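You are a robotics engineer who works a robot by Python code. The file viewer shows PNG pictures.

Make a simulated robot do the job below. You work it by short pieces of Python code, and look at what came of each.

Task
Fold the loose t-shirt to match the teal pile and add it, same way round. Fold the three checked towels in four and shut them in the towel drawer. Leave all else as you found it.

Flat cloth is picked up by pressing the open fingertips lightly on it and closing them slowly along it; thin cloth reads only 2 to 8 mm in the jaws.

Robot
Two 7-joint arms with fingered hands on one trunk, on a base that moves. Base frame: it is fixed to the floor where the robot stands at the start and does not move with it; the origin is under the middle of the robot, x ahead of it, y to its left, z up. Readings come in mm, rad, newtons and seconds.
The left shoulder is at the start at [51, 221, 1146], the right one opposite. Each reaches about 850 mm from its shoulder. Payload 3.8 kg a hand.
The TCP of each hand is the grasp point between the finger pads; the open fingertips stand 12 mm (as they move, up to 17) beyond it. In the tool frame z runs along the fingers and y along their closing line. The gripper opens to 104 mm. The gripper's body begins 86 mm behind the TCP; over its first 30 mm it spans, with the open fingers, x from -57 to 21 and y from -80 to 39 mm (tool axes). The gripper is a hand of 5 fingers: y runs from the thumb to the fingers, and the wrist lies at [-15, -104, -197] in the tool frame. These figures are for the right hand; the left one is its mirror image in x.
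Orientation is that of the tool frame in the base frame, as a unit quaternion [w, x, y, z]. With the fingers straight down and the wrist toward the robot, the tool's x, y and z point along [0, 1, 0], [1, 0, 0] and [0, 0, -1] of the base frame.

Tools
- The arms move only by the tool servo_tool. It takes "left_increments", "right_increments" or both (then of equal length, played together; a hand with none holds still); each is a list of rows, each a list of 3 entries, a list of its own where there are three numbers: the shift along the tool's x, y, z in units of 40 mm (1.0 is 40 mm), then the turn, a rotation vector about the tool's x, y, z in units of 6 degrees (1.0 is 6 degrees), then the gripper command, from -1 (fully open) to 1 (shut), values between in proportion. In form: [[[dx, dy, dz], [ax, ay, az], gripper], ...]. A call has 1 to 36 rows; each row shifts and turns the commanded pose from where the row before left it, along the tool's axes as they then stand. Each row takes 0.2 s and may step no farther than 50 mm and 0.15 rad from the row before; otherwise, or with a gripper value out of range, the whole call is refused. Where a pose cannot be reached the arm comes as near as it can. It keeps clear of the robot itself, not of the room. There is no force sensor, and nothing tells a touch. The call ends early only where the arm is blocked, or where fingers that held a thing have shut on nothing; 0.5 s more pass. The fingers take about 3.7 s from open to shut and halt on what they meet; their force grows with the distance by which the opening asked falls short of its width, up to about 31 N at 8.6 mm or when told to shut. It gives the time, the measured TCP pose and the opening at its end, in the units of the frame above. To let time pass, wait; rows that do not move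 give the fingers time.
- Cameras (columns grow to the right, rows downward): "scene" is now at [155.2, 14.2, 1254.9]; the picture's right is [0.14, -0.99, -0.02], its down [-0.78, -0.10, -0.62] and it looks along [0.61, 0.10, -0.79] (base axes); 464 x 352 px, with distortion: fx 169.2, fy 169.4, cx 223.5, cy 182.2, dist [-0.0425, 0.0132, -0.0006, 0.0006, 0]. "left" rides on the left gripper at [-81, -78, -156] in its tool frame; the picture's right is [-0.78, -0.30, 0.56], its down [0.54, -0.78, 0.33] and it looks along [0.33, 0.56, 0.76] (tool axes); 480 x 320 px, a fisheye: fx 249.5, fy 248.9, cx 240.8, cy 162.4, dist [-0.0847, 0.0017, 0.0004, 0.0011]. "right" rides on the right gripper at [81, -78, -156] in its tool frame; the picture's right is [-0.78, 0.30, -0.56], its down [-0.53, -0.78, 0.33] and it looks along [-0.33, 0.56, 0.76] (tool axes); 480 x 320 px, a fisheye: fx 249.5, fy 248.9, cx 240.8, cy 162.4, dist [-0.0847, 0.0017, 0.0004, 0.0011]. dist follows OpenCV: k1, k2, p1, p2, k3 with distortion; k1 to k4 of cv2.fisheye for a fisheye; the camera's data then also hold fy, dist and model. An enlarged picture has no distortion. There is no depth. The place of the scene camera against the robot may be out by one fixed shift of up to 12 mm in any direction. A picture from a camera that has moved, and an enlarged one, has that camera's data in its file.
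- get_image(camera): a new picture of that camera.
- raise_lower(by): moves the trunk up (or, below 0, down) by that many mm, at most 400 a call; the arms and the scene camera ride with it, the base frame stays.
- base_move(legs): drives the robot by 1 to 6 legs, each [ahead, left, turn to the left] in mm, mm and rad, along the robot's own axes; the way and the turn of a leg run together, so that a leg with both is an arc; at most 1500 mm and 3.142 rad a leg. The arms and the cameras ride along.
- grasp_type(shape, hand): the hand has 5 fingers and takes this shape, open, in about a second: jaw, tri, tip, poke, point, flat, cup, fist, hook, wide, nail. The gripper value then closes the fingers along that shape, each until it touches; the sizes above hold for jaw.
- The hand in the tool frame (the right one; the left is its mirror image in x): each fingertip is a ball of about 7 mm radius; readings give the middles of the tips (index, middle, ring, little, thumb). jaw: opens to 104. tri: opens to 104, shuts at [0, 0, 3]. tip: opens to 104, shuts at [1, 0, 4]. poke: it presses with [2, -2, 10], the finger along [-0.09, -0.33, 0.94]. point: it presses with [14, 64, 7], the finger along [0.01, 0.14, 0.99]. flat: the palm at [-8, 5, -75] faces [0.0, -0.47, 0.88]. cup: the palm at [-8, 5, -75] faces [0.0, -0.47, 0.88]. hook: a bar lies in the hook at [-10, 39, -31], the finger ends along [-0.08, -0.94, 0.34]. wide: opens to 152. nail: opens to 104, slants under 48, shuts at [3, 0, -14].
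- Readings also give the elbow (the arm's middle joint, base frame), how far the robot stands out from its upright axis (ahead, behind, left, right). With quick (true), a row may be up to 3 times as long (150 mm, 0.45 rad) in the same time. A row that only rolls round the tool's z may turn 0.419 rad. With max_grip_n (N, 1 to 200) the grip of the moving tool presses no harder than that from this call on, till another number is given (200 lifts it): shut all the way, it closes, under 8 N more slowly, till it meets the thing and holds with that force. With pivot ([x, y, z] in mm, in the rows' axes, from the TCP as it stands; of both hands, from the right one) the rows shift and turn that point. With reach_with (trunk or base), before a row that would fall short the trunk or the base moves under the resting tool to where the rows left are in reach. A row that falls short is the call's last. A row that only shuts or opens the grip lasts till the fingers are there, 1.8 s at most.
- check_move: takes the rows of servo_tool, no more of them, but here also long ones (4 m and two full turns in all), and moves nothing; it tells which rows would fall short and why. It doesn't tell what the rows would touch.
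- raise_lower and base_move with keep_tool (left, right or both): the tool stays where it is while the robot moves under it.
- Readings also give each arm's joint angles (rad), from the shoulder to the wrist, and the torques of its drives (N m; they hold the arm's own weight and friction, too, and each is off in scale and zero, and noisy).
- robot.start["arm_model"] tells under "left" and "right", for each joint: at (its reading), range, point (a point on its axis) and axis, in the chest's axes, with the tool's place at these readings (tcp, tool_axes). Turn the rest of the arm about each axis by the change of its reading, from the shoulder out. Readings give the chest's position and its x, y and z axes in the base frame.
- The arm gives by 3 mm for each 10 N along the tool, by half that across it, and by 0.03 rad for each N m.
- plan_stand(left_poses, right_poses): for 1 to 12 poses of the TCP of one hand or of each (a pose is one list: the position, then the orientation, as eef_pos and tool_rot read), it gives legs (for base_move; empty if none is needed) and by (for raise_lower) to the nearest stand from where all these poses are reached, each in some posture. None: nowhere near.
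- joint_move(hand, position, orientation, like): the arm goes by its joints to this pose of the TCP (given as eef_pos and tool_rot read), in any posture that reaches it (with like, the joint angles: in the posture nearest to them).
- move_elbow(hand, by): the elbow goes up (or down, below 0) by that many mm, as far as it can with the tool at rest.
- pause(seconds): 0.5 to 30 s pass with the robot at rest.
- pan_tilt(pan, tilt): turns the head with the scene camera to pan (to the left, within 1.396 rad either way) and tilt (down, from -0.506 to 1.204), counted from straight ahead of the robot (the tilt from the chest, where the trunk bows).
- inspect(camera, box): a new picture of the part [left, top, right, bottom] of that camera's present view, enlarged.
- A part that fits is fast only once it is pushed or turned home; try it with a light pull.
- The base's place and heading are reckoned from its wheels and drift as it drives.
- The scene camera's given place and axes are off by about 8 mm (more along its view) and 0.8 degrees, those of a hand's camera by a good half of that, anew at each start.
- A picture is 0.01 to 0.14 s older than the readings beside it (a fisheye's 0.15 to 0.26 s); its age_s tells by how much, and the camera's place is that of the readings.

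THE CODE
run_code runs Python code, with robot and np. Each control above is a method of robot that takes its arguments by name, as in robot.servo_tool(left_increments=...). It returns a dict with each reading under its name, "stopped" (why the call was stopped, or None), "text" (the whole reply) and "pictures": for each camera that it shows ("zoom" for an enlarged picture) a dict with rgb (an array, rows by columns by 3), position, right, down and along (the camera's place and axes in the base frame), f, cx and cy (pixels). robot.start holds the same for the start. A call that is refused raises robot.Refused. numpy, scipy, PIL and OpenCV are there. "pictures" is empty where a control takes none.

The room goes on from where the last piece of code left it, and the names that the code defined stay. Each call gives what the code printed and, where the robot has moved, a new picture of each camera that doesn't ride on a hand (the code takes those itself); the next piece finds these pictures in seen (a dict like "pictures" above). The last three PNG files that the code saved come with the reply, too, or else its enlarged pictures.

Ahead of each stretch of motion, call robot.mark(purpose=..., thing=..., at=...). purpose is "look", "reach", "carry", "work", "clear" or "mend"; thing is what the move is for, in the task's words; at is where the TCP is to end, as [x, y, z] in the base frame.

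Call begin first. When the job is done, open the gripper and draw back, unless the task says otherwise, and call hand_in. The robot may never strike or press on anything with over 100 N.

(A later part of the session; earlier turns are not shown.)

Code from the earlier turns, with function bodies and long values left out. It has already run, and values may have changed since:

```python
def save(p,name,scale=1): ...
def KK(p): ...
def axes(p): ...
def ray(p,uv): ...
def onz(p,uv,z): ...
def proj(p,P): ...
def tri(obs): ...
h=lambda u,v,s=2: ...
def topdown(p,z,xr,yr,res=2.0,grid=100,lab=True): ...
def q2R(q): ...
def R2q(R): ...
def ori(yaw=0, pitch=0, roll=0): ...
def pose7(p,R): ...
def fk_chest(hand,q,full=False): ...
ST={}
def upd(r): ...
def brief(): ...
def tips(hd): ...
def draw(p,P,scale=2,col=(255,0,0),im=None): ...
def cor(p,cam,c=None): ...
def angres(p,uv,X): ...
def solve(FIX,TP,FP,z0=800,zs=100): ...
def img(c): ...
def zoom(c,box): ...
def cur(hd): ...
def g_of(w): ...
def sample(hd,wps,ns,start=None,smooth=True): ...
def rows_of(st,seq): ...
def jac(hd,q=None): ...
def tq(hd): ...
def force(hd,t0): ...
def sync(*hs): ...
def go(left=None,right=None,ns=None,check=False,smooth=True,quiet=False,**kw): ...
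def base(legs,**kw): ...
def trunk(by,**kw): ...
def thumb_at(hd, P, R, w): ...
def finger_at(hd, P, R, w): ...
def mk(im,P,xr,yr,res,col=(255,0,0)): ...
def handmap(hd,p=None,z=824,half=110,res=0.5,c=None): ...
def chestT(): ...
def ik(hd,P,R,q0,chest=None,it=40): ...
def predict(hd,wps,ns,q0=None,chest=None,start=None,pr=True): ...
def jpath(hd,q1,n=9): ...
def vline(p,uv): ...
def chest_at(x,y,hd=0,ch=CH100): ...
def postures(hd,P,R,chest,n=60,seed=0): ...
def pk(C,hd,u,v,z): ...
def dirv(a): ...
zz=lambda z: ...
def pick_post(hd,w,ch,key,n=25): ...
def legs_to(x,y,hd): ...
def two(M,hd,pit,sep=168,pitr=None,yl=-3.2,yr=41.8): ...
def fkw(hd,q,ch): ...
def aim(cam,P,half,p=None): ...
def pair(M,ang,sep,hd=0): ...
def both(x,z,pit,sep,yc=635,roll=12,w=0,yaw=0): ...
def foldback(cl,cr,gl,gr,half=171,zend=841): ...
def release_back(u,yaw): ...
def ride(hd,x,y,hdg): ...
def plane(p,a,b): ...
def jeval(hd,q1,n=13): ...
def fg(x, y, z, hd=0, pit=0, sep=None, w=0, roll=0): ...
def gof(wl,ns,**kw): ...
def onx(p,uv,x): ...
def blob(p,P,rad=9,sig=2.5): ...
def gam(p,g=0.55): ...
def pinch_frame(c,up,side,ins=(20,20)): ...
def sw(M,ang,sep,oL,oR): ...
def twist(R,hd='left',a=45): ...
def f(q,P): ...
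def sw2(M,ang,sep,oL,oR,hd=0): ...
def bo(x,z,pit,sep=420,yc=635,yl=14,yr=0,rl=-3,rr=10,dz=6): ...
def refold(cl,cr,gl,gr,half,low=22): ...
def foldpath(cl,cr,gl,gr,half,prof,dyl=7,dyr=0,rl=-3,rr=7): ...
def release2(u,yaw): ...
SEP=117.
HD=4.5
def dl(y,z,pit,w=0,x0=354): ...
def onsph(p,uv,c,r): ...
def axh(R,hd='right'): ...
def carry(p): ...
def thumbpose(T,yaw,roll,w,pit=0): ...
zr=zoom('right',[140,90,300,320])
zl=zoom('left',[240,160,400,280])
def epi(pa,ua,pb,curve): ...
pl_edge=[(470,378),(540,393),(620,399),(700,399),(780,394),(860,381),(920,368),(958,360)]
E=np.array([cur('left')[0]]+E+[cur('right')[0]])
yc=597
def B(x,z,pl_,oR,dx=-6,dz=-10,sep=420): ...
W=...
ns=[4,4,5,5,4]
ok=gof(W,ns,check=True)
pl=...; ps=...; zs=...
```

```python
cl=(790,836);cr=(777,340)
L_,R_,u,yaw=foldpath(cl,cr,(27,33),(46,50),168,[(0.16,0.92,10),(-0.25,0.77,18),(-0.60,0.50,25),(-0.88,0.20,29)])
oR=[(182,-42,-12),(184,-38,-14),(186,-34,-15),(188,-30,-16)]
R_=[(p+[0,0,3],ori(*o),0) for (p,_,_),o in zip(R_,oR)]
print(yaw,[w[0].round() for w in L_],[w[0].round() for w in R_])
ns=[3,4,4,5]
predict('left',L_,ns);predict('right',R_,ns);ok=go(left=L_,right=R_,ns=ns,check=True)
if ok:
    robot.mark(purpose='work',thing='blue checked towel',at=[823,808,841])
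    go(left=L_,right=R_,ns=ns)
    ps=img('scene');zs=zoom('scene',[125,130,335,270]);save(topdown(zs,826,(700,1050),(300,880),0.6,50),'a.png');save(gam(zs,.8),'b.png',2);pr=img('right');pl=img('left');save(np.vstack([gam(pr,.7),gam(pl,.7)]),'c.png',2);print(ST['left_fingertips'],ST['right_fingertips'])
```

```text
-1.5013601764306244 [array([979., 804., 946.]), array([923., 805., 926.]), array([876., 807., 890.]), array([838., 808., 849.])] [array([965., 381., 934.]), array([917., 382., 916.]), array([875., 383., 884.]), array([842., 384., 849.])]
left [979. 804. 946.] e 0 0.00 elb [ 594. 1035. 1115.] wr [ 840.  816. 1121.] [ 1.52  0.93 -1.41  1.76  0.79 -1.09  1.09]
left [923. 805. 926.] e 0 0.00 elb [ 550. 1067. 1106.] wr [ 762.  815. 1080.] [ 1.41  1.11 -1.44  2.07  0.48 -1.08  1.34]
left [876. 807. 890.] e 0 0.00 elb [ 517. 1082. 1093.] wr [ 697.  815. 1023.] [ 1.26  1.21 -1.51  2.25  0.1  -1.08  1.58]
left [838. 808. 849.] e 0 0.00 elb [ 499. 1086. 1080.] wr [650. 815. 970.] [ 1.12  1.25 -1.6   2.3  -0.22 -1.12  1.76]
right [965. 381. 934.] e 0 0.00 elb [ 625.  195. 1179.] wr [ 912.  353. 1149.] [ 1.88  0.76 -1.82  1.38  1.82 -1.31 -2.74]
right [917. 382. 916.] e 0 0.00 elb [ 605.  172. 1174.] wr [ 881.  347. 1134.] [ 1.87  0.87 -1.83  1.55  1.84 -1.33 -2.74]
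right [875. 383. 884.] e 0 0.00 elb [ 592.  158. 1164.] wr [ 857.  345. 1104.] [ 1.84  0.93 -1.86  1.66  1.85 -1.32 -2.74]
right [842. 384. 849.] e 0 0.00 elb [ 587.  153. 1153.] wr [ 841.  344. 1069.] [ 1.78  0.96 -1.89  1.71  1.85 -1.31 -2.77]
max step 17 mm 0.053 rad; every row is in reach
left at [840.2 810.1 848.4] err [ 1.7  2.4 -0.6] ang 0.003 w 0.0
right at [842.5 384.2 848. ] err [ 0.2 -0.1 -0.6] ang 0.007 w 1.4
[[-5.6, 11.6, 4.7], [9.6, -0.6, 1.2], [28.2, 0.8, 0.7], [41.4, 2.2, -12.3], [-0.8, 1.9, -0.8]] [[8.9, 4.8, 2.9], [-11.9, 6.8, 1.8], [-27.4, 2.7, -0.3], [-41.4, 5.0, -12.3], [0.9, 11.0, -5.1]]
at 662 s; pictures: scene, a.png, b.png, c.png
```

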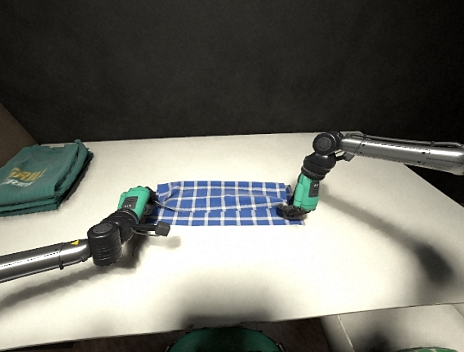

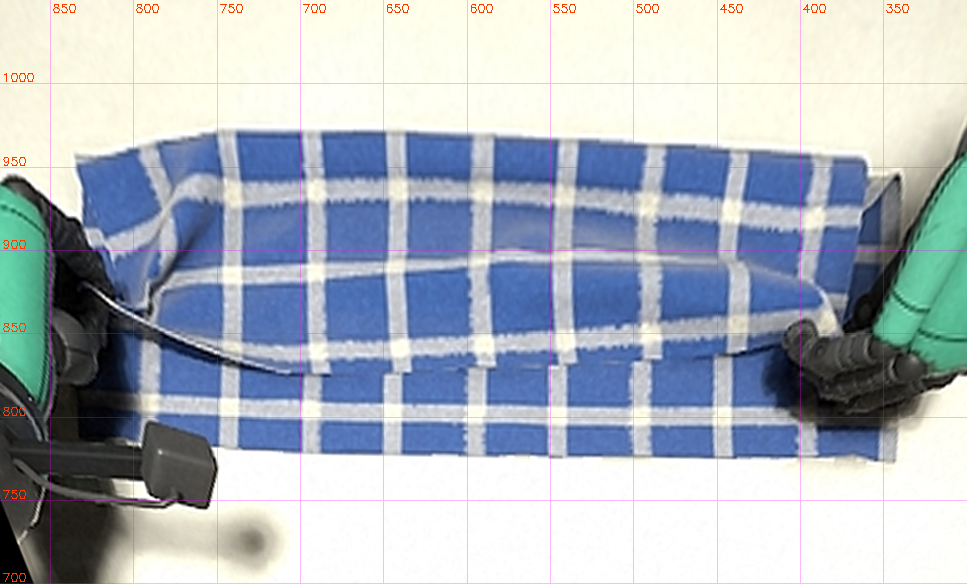

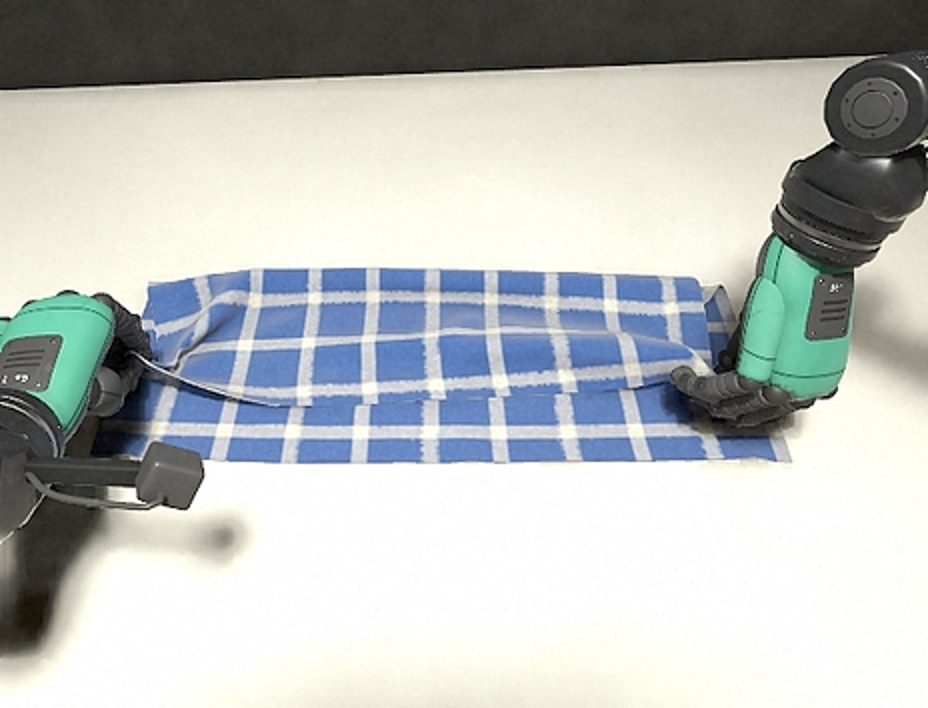

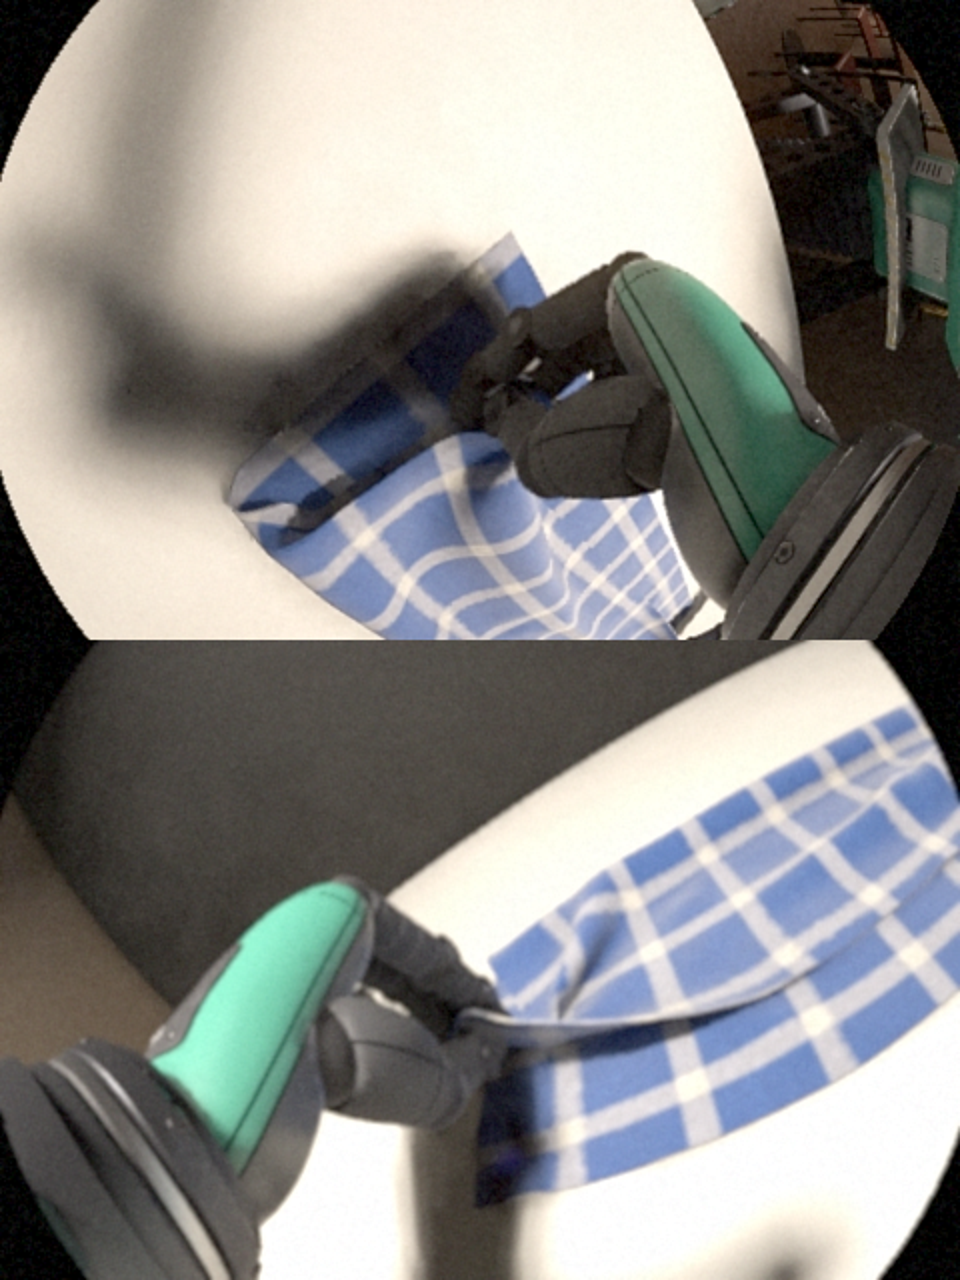

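```python
L_=[([823,808,868],ori(6,27,-3),0),([805,808,861],ori(6,29,-3),0),([801,809,843],ori(6,30,-3),0)]
R_=[([823,381,873],ori(192,-33,-18),0),([803,379,866],ori(194,-34,-19),0),([799,383,847],ori(194,-33,-19),0)]
ns=[4,3,4]
predict('left',L_,ns);predict('right',R_,ns);ok=go(left=L_,right=R_,ns=ns,check=True)
if ok:
    go(left=L_,right=R_,ns=ns)
    ps=img('scene');zs=zoom('scene',[125,130,335,270]);save(topdown(zs,826,(700,1050),(300,880),0.6,50),'a.png');save(gam(zs,.8),'b.png',2);pr=img('right');pl=img('left');save(np.vstack([gam(pr,.6),gam(pl,.6)]),'c.png',2);print(ST['left_fingertips'],ST['right_fingertips'])
```

```text
left [823. 808. 868.] e 0 0.00 elb [ 489. 1092. 1090.] wr [639. 814. 996.] [ 1.12  1.3  -1.55  2.39 -0.12 -1.15  1.7 ]
left [805. 808. 861.] e 0 0.00 elb [ 480. 1094. 1088.] wr [617. 814. 982.] [ 1.07  1.32 -1.59  2.43 -0.25 -1.18  1.76]
left [801. 809. 843.] e 0 0.00 elb [ 481. 1092. 1081.] wr [611. 814. 961.] [ 1.03  1.3  -1.62  2.39 -0.35 -1.18  1.82]
right [823. 381. 873.] e 0 0.00 elb [ 561.  134. 1156.] wr [ 816.  332. 1091.] [ 1.8   1.07 -1.84  1.83  1.83 -1.33 -2.84]
right [803. 379. 866.] e 0 0.00 elb [ 545.  123. 1152.] wr [ 795.  325. 1083.] [ 1.79  1.13 -1.85  1.91  1.81 -1.3  -2.87]
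right [799. 383. 847.] e 0 0.00 elb [ 550.  126. 1147.] wr [ 795.  330. 1064.] [ 1.76  1.11 -1.87  1.9   1.79 -1.28 -2.87]
max step 11 mm 0.027 rad; every row is in reach
left at [803.1 810.5 843.1] err [2.1 1.5 0.1] ang 0.002 w 0.0
right at [800.  382.8 846.3] err [ 1.  -0.2 -0.7] ang 0.005 w 1.4
[[-5.6, 11.6, 4.7], [9.6, -0.6, 1.2], [28.2, 0.8, 0.7], [41.4, 2.2, -12.3], [-0.8, 1.9, -0.8]] [[8.9, 4.8, 2.9], [-11.9, 6.8, 1.8], [-27.4, 2.7, -0.3], [-41.4, 5.0, -12.3], [0.9, 11.0, -5.1]]
at 664 s; pictures: scene, a.png, b.png, c.png
```

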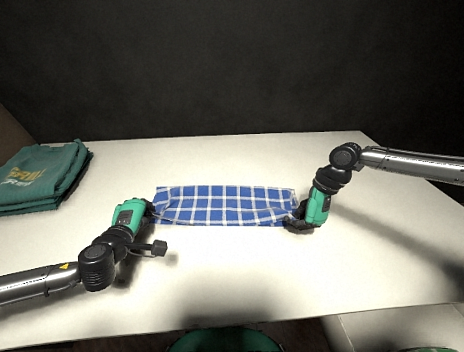

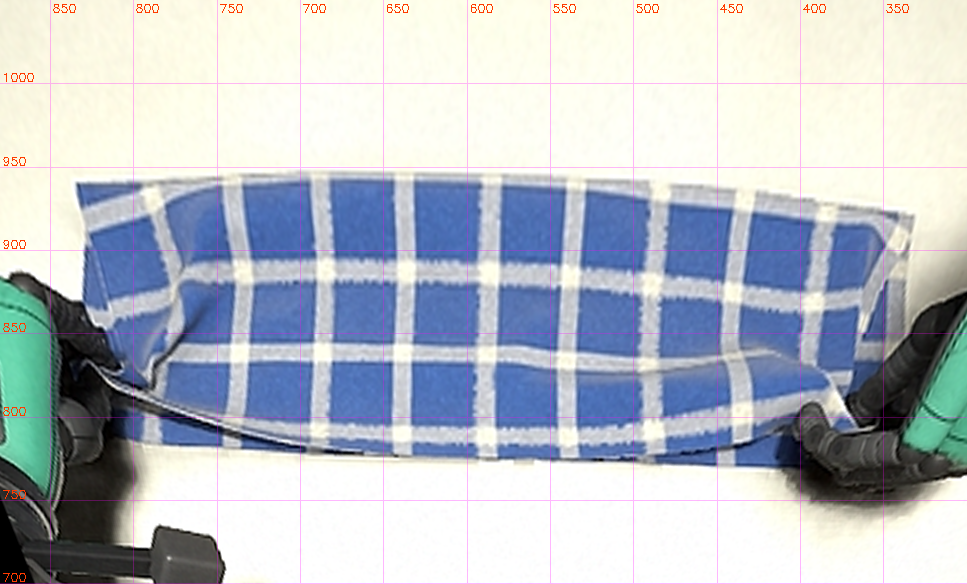

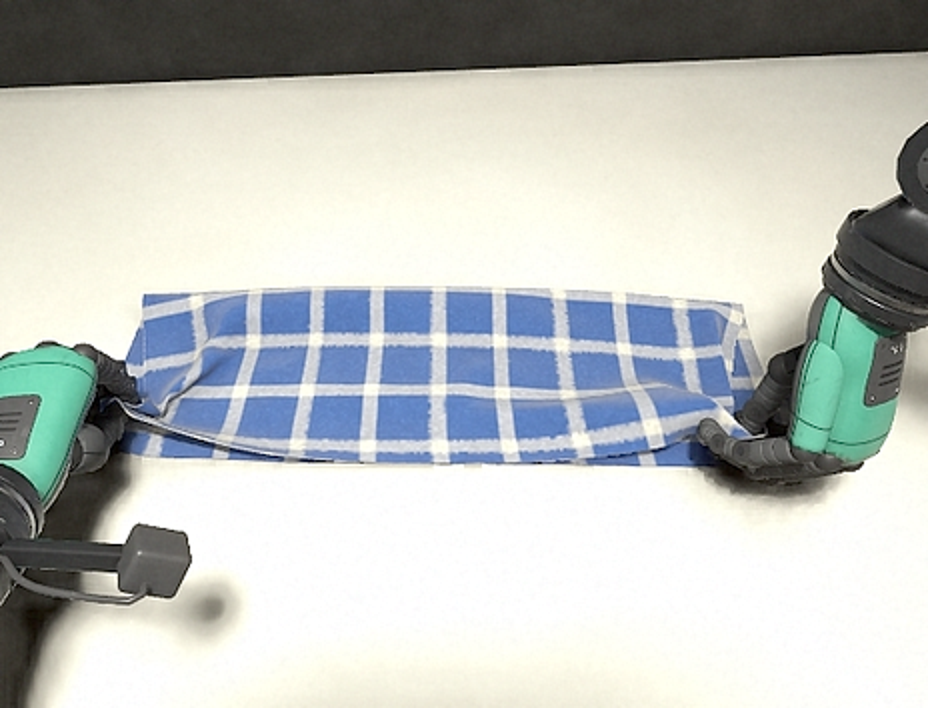

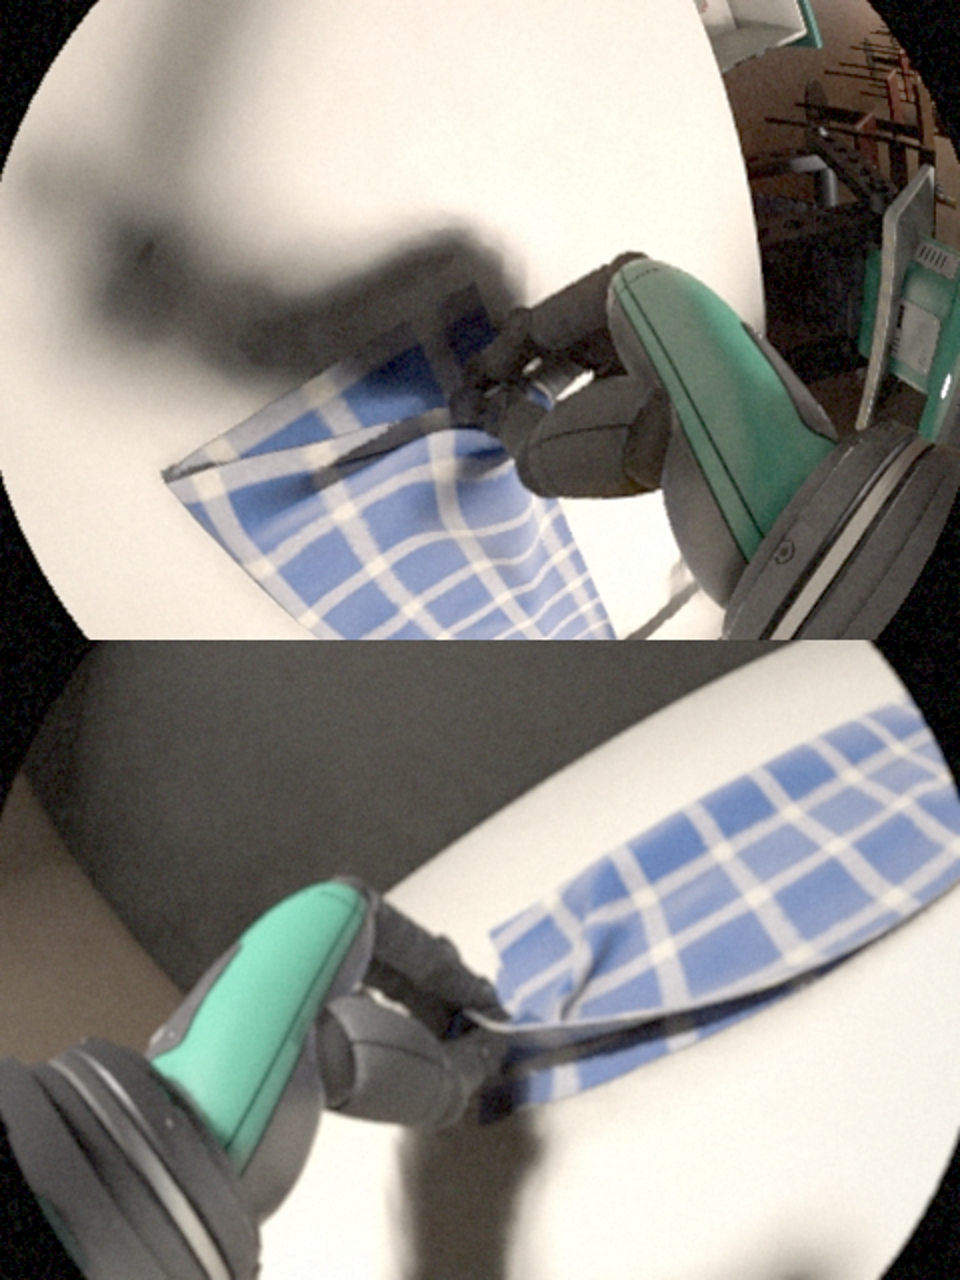

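```python
L_=[([818,803,870],ori(6,28,-3),0),([834,800,880],ori(6,28,-3),0),([829,806,858],ori(6,29,-3),0),([824,807,843],ori(6,30,-3),0)]
R_=[([814,388,872],ori(194,-33,-19),0),([828,390,882],ori(194,-34,-19),0),([823,384,861],ori(194,-34,-19),0),([818,384,847],ori(194,-33,-19),0)]
ns=[3,2,3,3]
ok=go(left=L_,right=R_,ns=ns,check=True)
if ok:
    go(left=L_,right=R_,ns=ns)
    ps=img('scene');zs=zoom('scene',[125,130,335,270]);save(topdown(zs,826,(700,1050),(300,880),0.6,50),'a.png');save(gam(zs,.8),'b.png',2);pr=img('right');pl=img('left');save(np.vstack([gam(pr,.6),gam(pl,.6)]),'c.png',2);print(ST['left_fingertips'],ST['right_fingertips'])
```

```text
max step 12 mm 0.012 rad; every row is in reach
left at [826.4 808.6 842.7] err [ 2.4  1.6 -0.3] ang 0.003 w 0.0
right at [818.6 383.9 846.3] err [ 0.6 -0.1 -0.7] ang 0.004 w 1.4
[[-5.6, 11.6, 4.7], [9.6, -0.6, 1.2], [28.2, 0.8, 0.7], [41.4, 2.2, -12.3], [-0.8, 1.9, -0.8]] [[8.9, 4.8, 2.9], [-11.9, 6.8, 1.8], [-27.4, 2.7, -0.3], [-41.4, 5.0, -12.3], [0.9, 11.0, -5.1]]
at 667 s; pictures: scene, a.png, b.png, c.png
```

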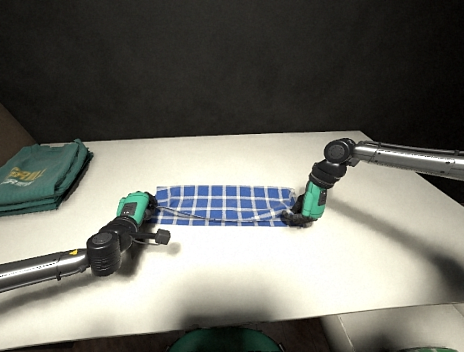

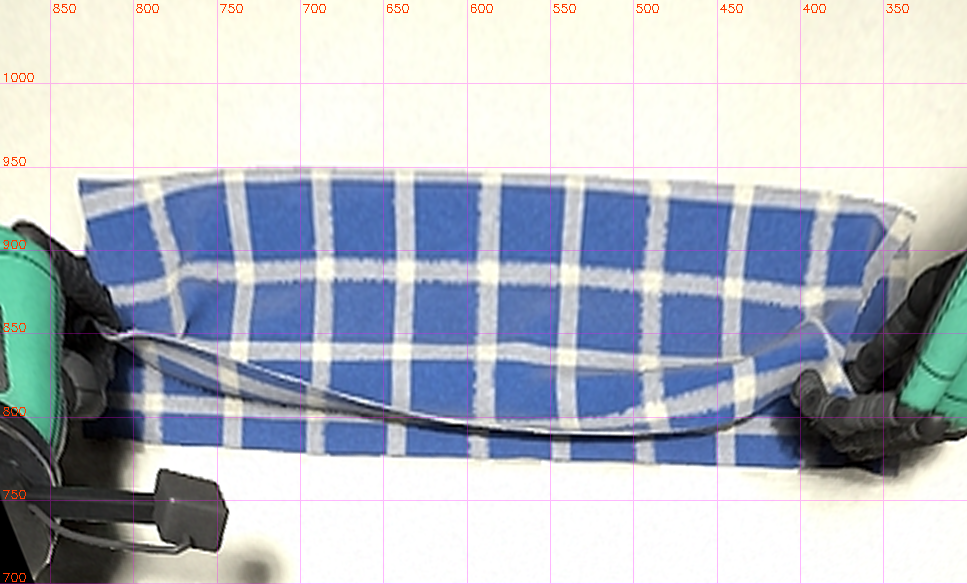

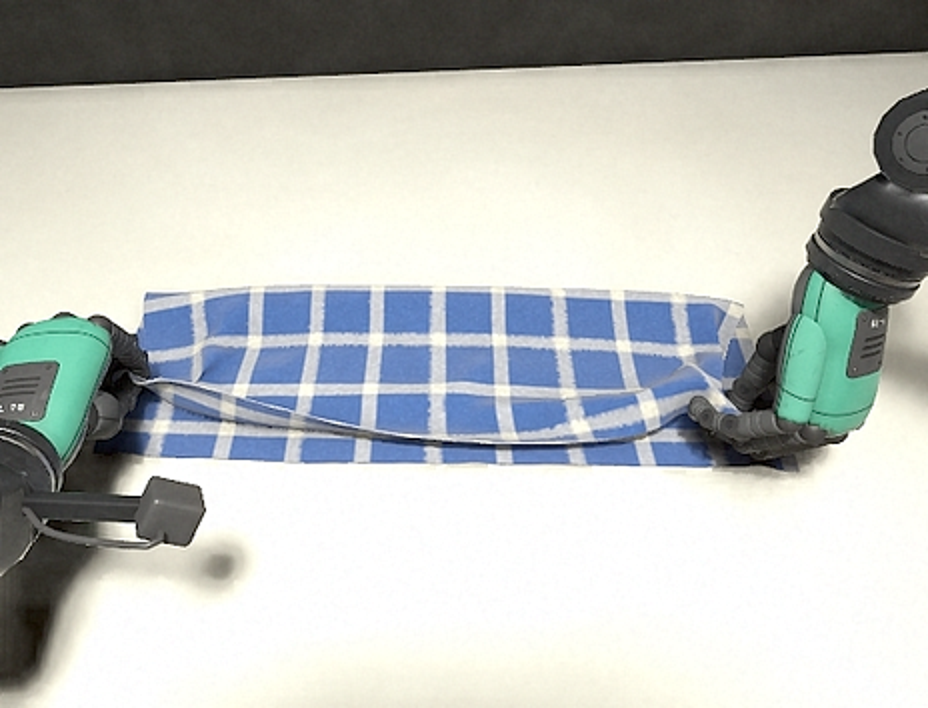

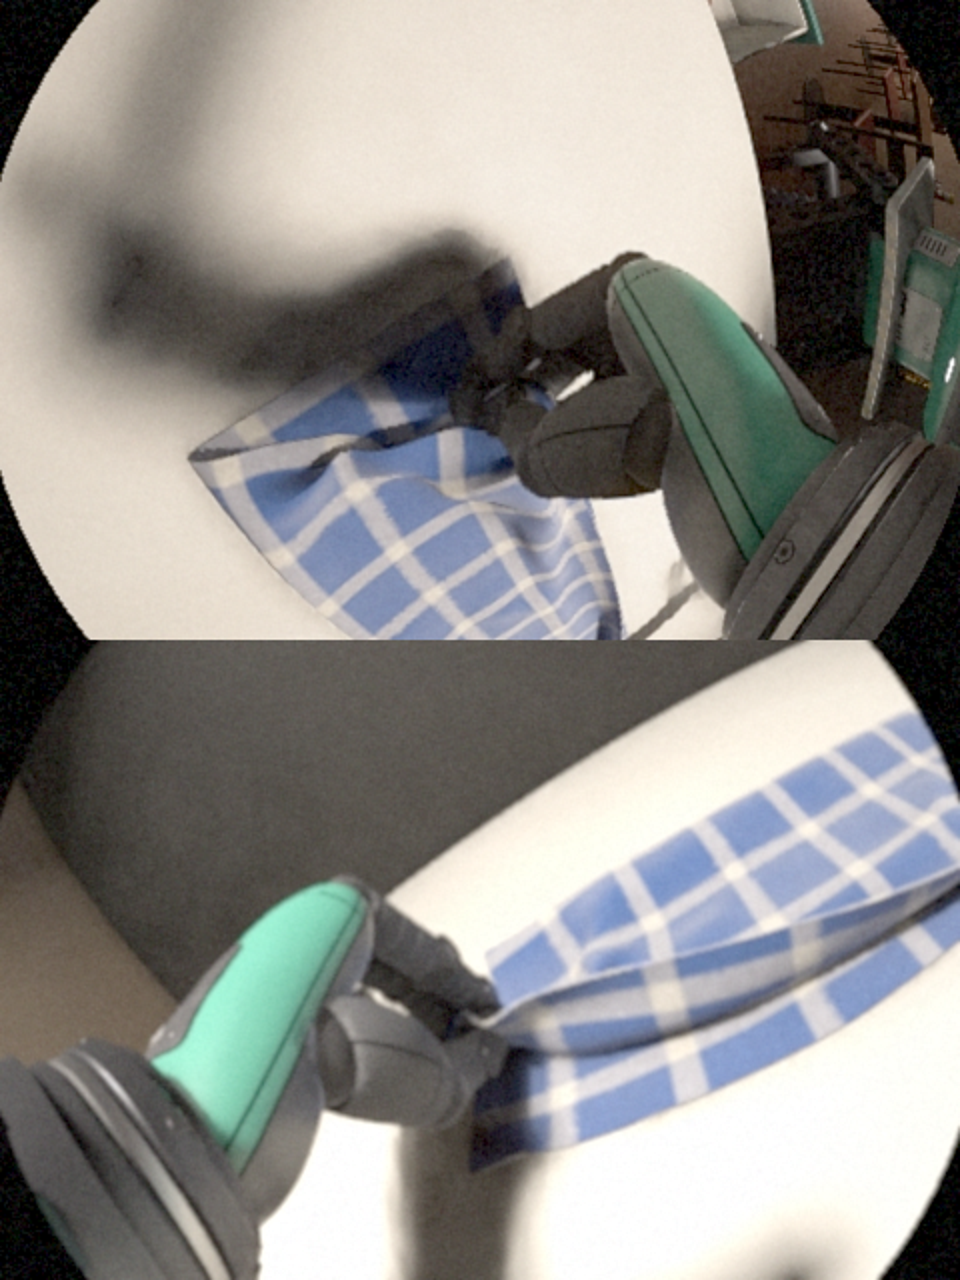

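```python
L_=[([811,808,844],ori(6,28,-3),0),([801,808,845],ori(6,22,-3),24),([764,810,847],ori(2,6,0),28),([768,805,900],ori(-12,2,0),40)]
R_=[([806,383,848],ori(194,-33,-19),0),([796,382,849],ori(194,-33,-18),26),([746,378,852],ori(190,-30,-12),30),([752,380,905],ori(172,-24,-8),40)]
ns=[2,5,6,4]
predict('left',L_,ns);predict('right',R_,ns);ok=go(left=L_,right=R_,ns=ns,check=True)
if ok:
    robot.mark(purpose='clear',thing='blue checked towel',at=[768,805,900])
    go(left=L_,right=R_,ns=ns)
    ps=img('scene');zs=zoom('scene',[125,130,335,270]);save(topdown(zs,826,(700,1050),(300,880),0.6,50),'a.png');save(gam(zs,.8),'b.png',2);pr=img('right');pl=img('left');save(np.vstack([gam(pr,.7),gam(pl,.7)]),'c.png',2);print(ST['left_fingertips'],ST['right_fingertips'])
```

```text
left [811. 808. 844.] e 0 0.00 elb [ 487. 1091. 1082.] wr [625. 814. 968.] [ 1.07  1.29 -1.6   2.37 -0.26 -1.16  1.77]
left [801. 808. 845.] e 0 0.00 elb [ 484. 1093. 1090.] wr [629. 815. 988.] [ 1.11  1.32 -1.58  2.41 -0.07 -1.14  1.69]
left [764. 810. 847.] e 0 0.00 elb [ 478. 1098. 1107.] wr [ 639.  821. 1032.] [ 1.22  1.37 -1.53  2.45  0.41 -1.15  1.41]
left [768. 805. 900.] e 0 0.00 elb [ 465. 1104. 1129.] wr [ 662.  843. 1094.] [ 1.37  1.44 -1.43  2.44  0.84 -1.04  0.98]
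right [806. 383. 848.] e 0 0.00 elb [ 555.  129. 1150.] wr [ 802.  330. 1065.] [ 1.78  1.09 -1.89  1.87  1.81 -1.27 -2.88]
right [796. 382. 849.] e 0 0.00 elb [ 549.  125. 1151.] wr [ 791.  332. 1067.] [ 1.79  1.12 -1.9   1.92  1.79 -1.27 -2.84]
right [746. 378. 852.] e 0 0.00 elb [ 528.  114. 1153.] wr [ 743.  351. 1074.] [ 1.83  1.2  -1.94  2.13  1.69 -1.32 -2.56]
right [752. 380. 905.] e 0 0.00 elb [ 545.  124. 1171.] wr [ 765.  365. 1128.] [ 1.93  1.13 -1.87  2.07  1.86 -1.45 -2.18]
max step 19 mm 0.092 rad; every row is in reach
left at [770.6 806.3 900. ] err [2.6 1.3 0. ] ang 0.004 w 40.6
right at [752.9 380.1 904.2] err [ 0.9  0.1 -0.8] ang 0.005 w 37.2
[[-5.7, 27.1, 4.0], [11.1, 27.3, 4.2], [28.1, 28.6, 1.2], [42.6, 30.4, -12.1], [-0.2, -28.1, 2.2]] [[5.5, 27.3, 3.8], [-10.7, 26.6, 4.1], [-27.7, 27.1, -0.5], [-42.9, 30.1, -12.6], [0.1, -27.6, 3.1]]
at 671 s; pictures: scene, a.png, b.png, c.png
```

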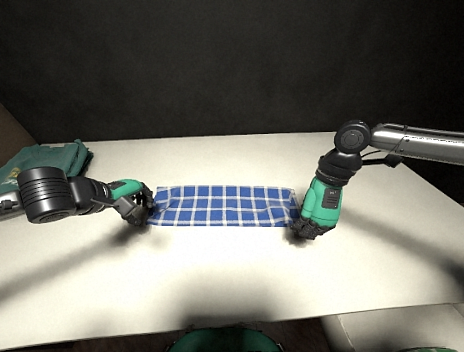

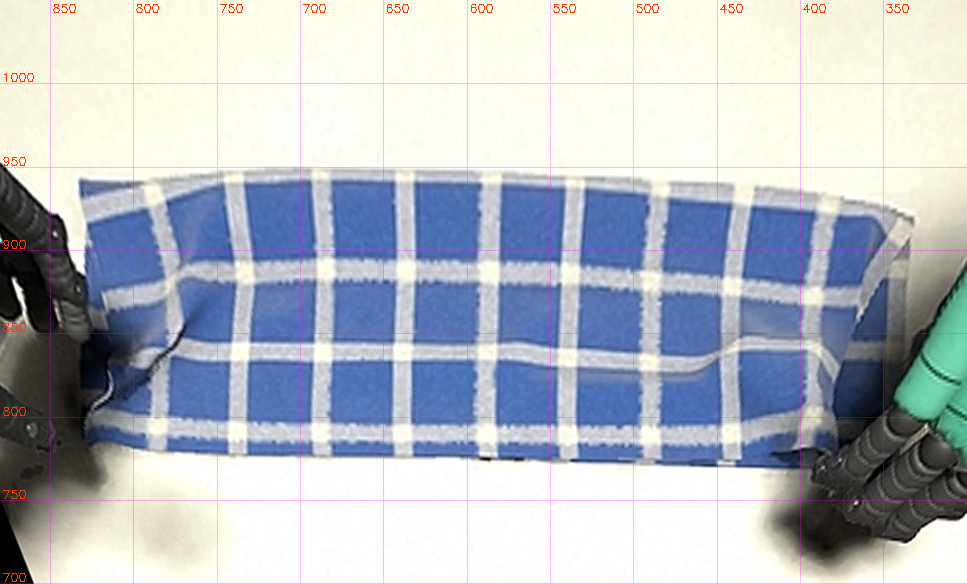

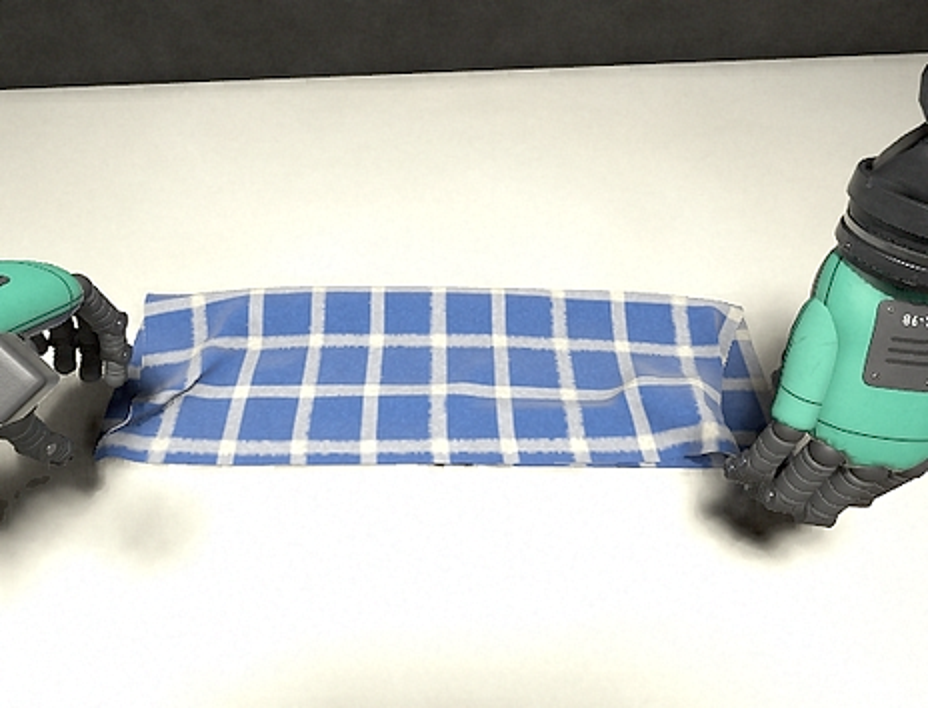

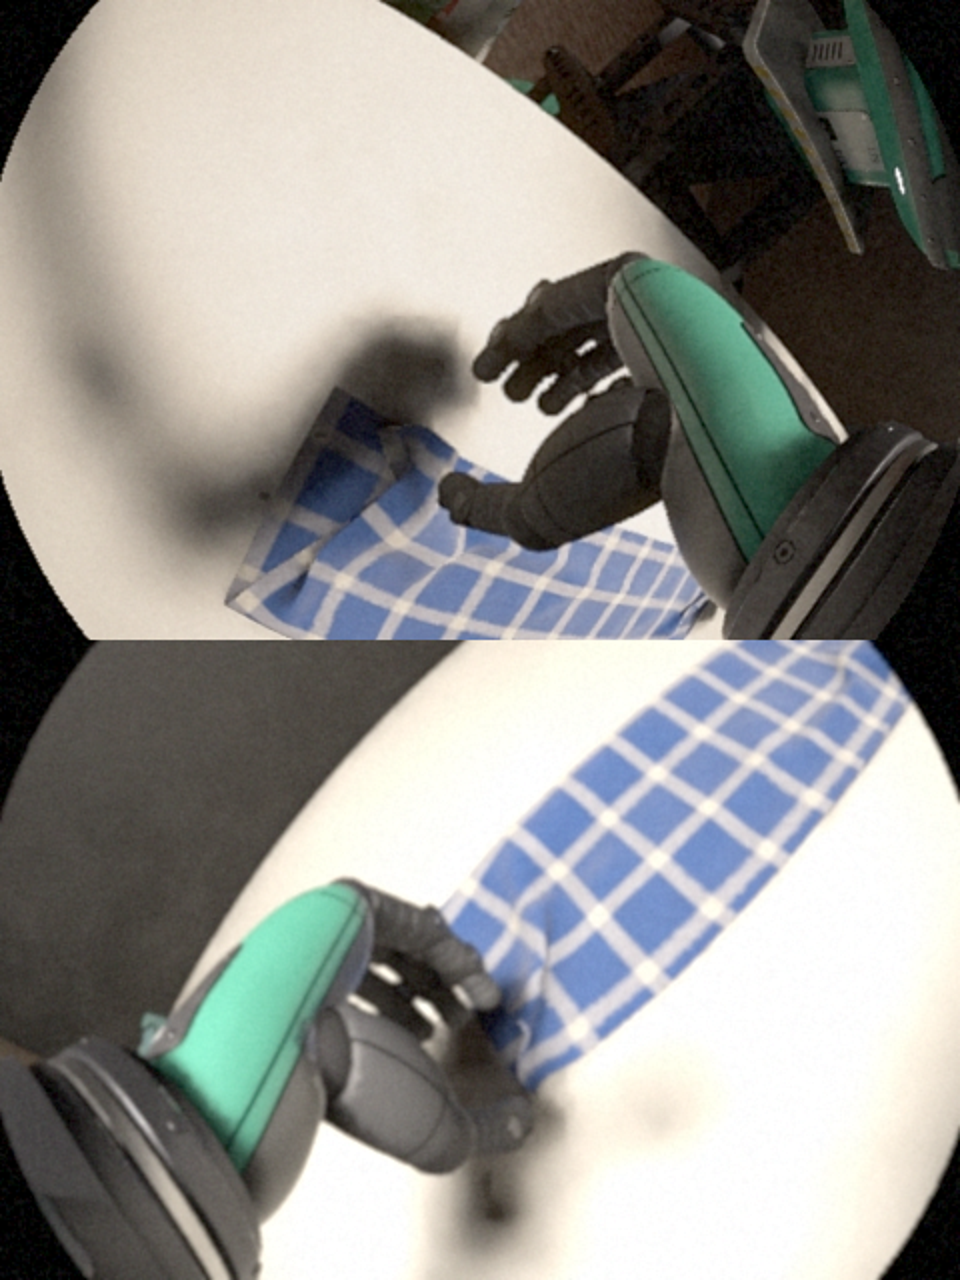

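```python
zr=zoom('right',[100,170,260,320]);save(gam(zr,.55),'a.png',2)
zl=zoom('left',[210,110,340,240]);save(gam(zl,.6),'b.png',2)
print(SEP,HD);brief()
```

```text
117.0 4.5
left [770.6 806.3 900. ] ypr [-12.2   1.9   0.1] w 40.6 elb [465.2, 1103.8, 1128.1] q [1.33, 1.433, -1.389, 2.431, 0.843, -1.04, 0.967]
right [752.9 380.1 904.2] ypr [172.  -24.1  -7.7] w 37.2 elb [546.1, 125.2, 1170.0] q [1.906, 1.122, -1.852, 2.065, 1.848, -1.461, -2.176]
t 671.2 base [346.6, 597.4, -0.001] chest [358.1, 597.7, 1153.8] [0.9902, -0.0043, -0.1394] trunk [-226.0, 230.0] out [490.0, 360.0, 570.0, 540.0]
at 671 s; pictures: a.png, b.png
```

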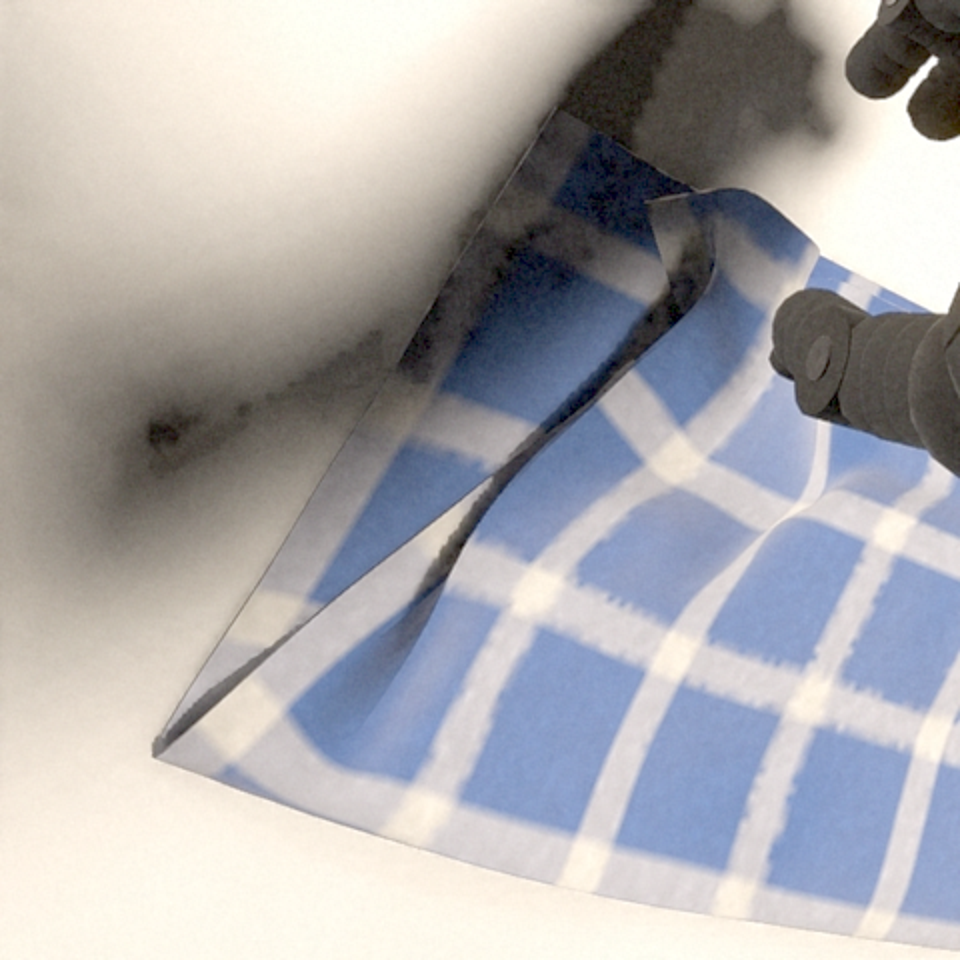

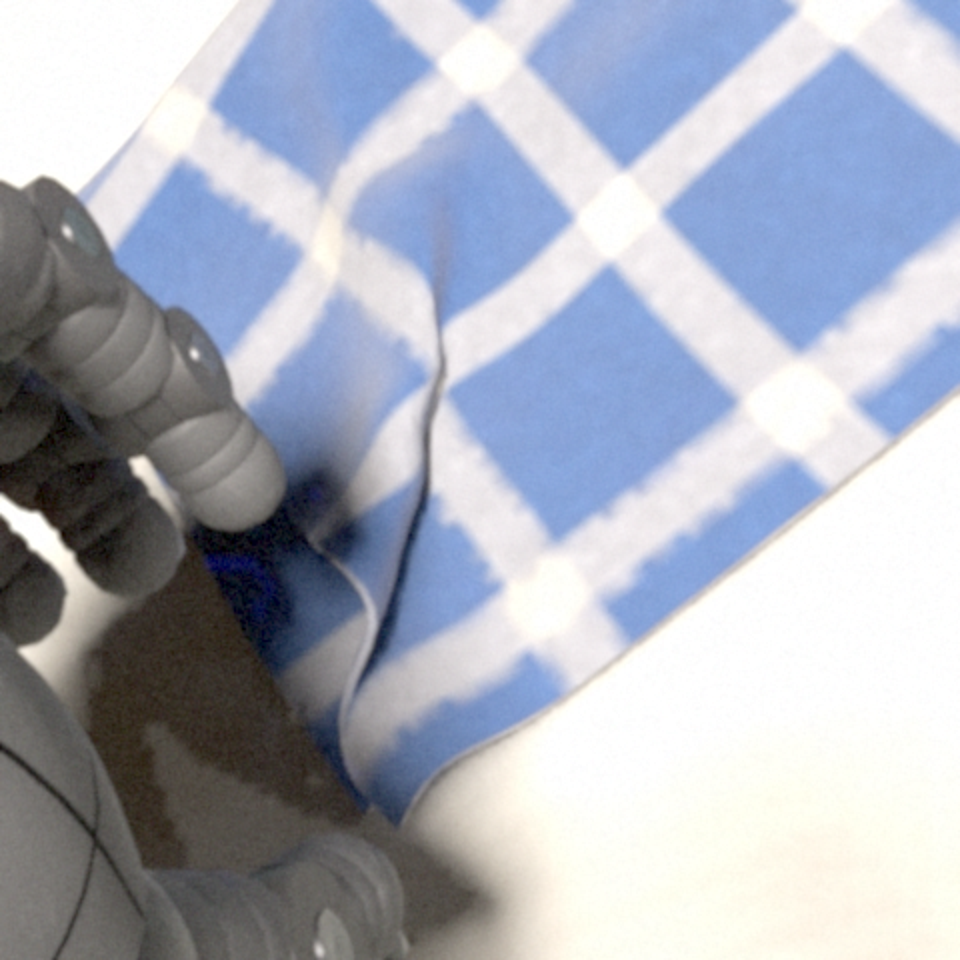

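```python
SEP=124.;hd=-1.6
A=fg(796,596,866,hd,0,w=61)
L_=[([782,715,922],ori(-48,0,0),55),([794,625,900],ori(-84,0,0),61),A[0]]
R_=[([830,440,932],ori(138,-12,-4),55),([905,555,905],ori(98,-2,0),61),A[1]]
ns=[7,7,4]
predict('left',L_,ns);predict('right',R_,ns);ok=go(left=L_,right=R_,ns=ns,check=True)
if ok:
    robot.mark(purpose='reach',thing='blue checked towel',at=[796,596,831])
    go(left=L_,right=R_,ns=ns)
    pl=img('left');pr=img('right')
    save(np.hstack([handmap('left',pl,826,110,0.5,np.array([858,596])),handmap('right',pr,826,110,0.5,np.array([858,596]))]),'a.png');ps=img('scene');save(ps,'b.png',2)
```

```text
left [782. 715. 922.] e 0 0.00 elb [ 538. 1075. 1114.] wr [ 723.  803. 1119.] [ 1.42  1.16 -1.36  2.23  1.29 -0.97  0.27]
left [794. 625. 900.] e 0 0.00 elb [ 617. 1005. 1088.] wr [ 798.  730. 1097.] [ 1.42  0.79 -1.38  1.89  1.64 -1.02 -0.46]
left [796. 596. 866.] e 0 0.00 elb [ 634.  976. 1071.] wr [ 814.  700. 1063.] [ 1.37  0.67 -1.41  1.77  1.66 -1.02 -0.62]
right [830. 440. 932.] e 0 0.00 elb [ 623.  192. 1180.] wr [ 876.  400. 1147.] [ 1.88  0.77 -1.8   1.57  2.13 -1.44 -1.72]
right [905. 555. 905.] e 0 0.00 elb [ 670.  270. 1156.] wr [ 933.  461. 1106.] [ 1.76  0.47 -1.79  1.2   2.25 -1.11 -1.17]
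right [920. 593. 866.] e 0 0.00 elb [ 677.  292. 1137.] wr [ 932.  488. 1063.] [ 1.7   0.39 -1.82  1.15  2.23 -0.93 -1.05]
max step 23 mm 0.104 rad; every row is in reach
left at [798.  596.7 865.8] err [ 2.   0.7 -0.2] ang 0.004 w 59.5
right at [921.8 592.3 864.5] err [ 1.8 -0.2 -1.5] ang 0.005 w 61.2
at 675 s; pictures: scene, a.png, b.png
```

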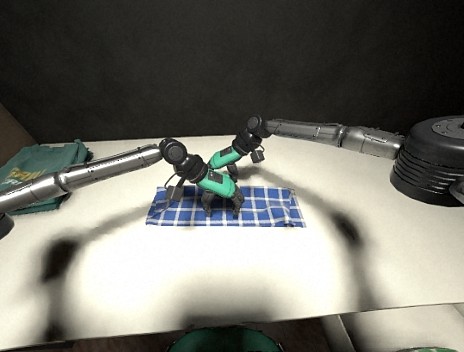

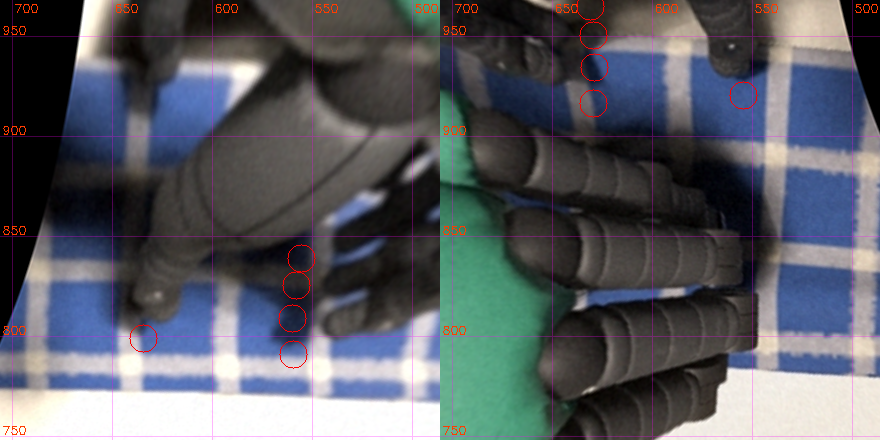

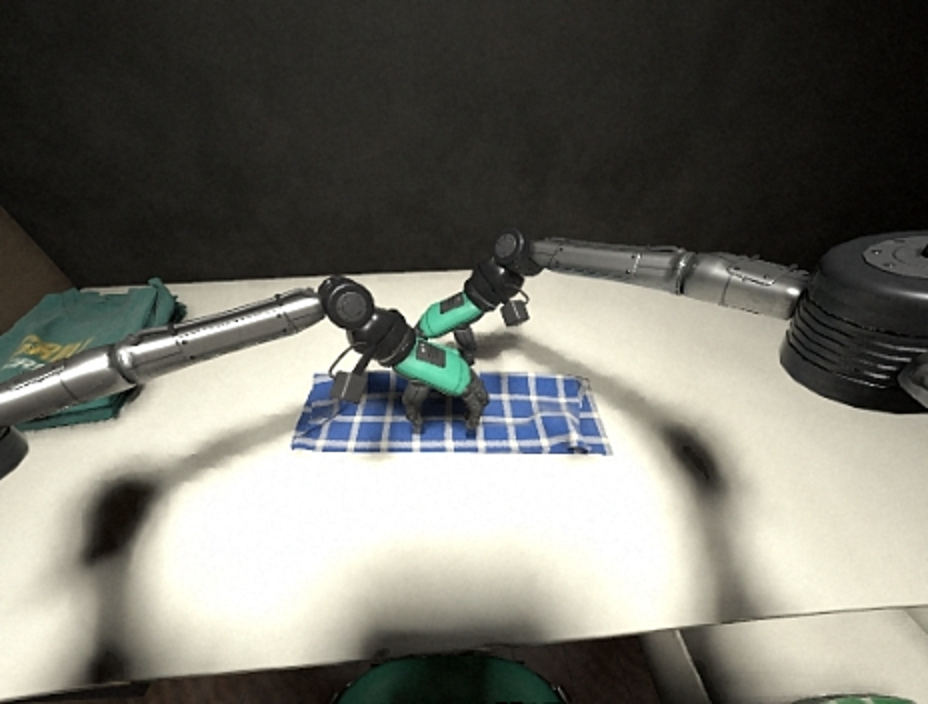

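```python
SEP=126.
def G(z,w):
    a=fg(793,596,z,hd,0,w=w);return a[0],(a[1][0]+[0,0,1],a[1][1],w)
W=[G(838,61),G(830,61),G(830,8),G(831,0),G(831,0)]
ns=[3,2,10,2,2]
if gof(W,ns,check=True):
    robot.mark(purpose='work',thing='blue checked towel',at=[793,596,831])
    gof(W,ns);print(ST['left_fingertips'],ST['right_fingertips'])
    pl=img('left');pr=img('right');ps=img('scene')
    save(gam(aim('left',cur('left')[0],70,pl),.55),'a.png',2);save(gam(aim('right',cur('right')[0],70,pr),.55),'b.png',2);save(gam(aim('scene',[850,596,830],50,ps),.7),'c.png',2)
```

```text
max step 12 mm 0.000 rad; every row is in reach
left at [795.3 597.5 832.4] err [2.3 1.5 1.4] ang 0.005 w 4.6
right at [921.1 592.3 833.8] err [ 2.1 -0.2  1.8] ang 0.003 w 7.0
[[-6.1, 10.8, 4.1], [11.1, 11.3, 4.4], [28.6, 8.1, 1.0], [41.6, 7.7, -11.1], [2.1, 2.2, -2.1]] [[7.9, 12.2, 4.0], [-11.1, 10.4, 2.9], [-28.3, 5.8, -0.3], [-43.0, 9.3, -11.7], [2.1, -1.8, 0.1]]
at 683 s; pictures: scene, a.png, b.png, c.png
```

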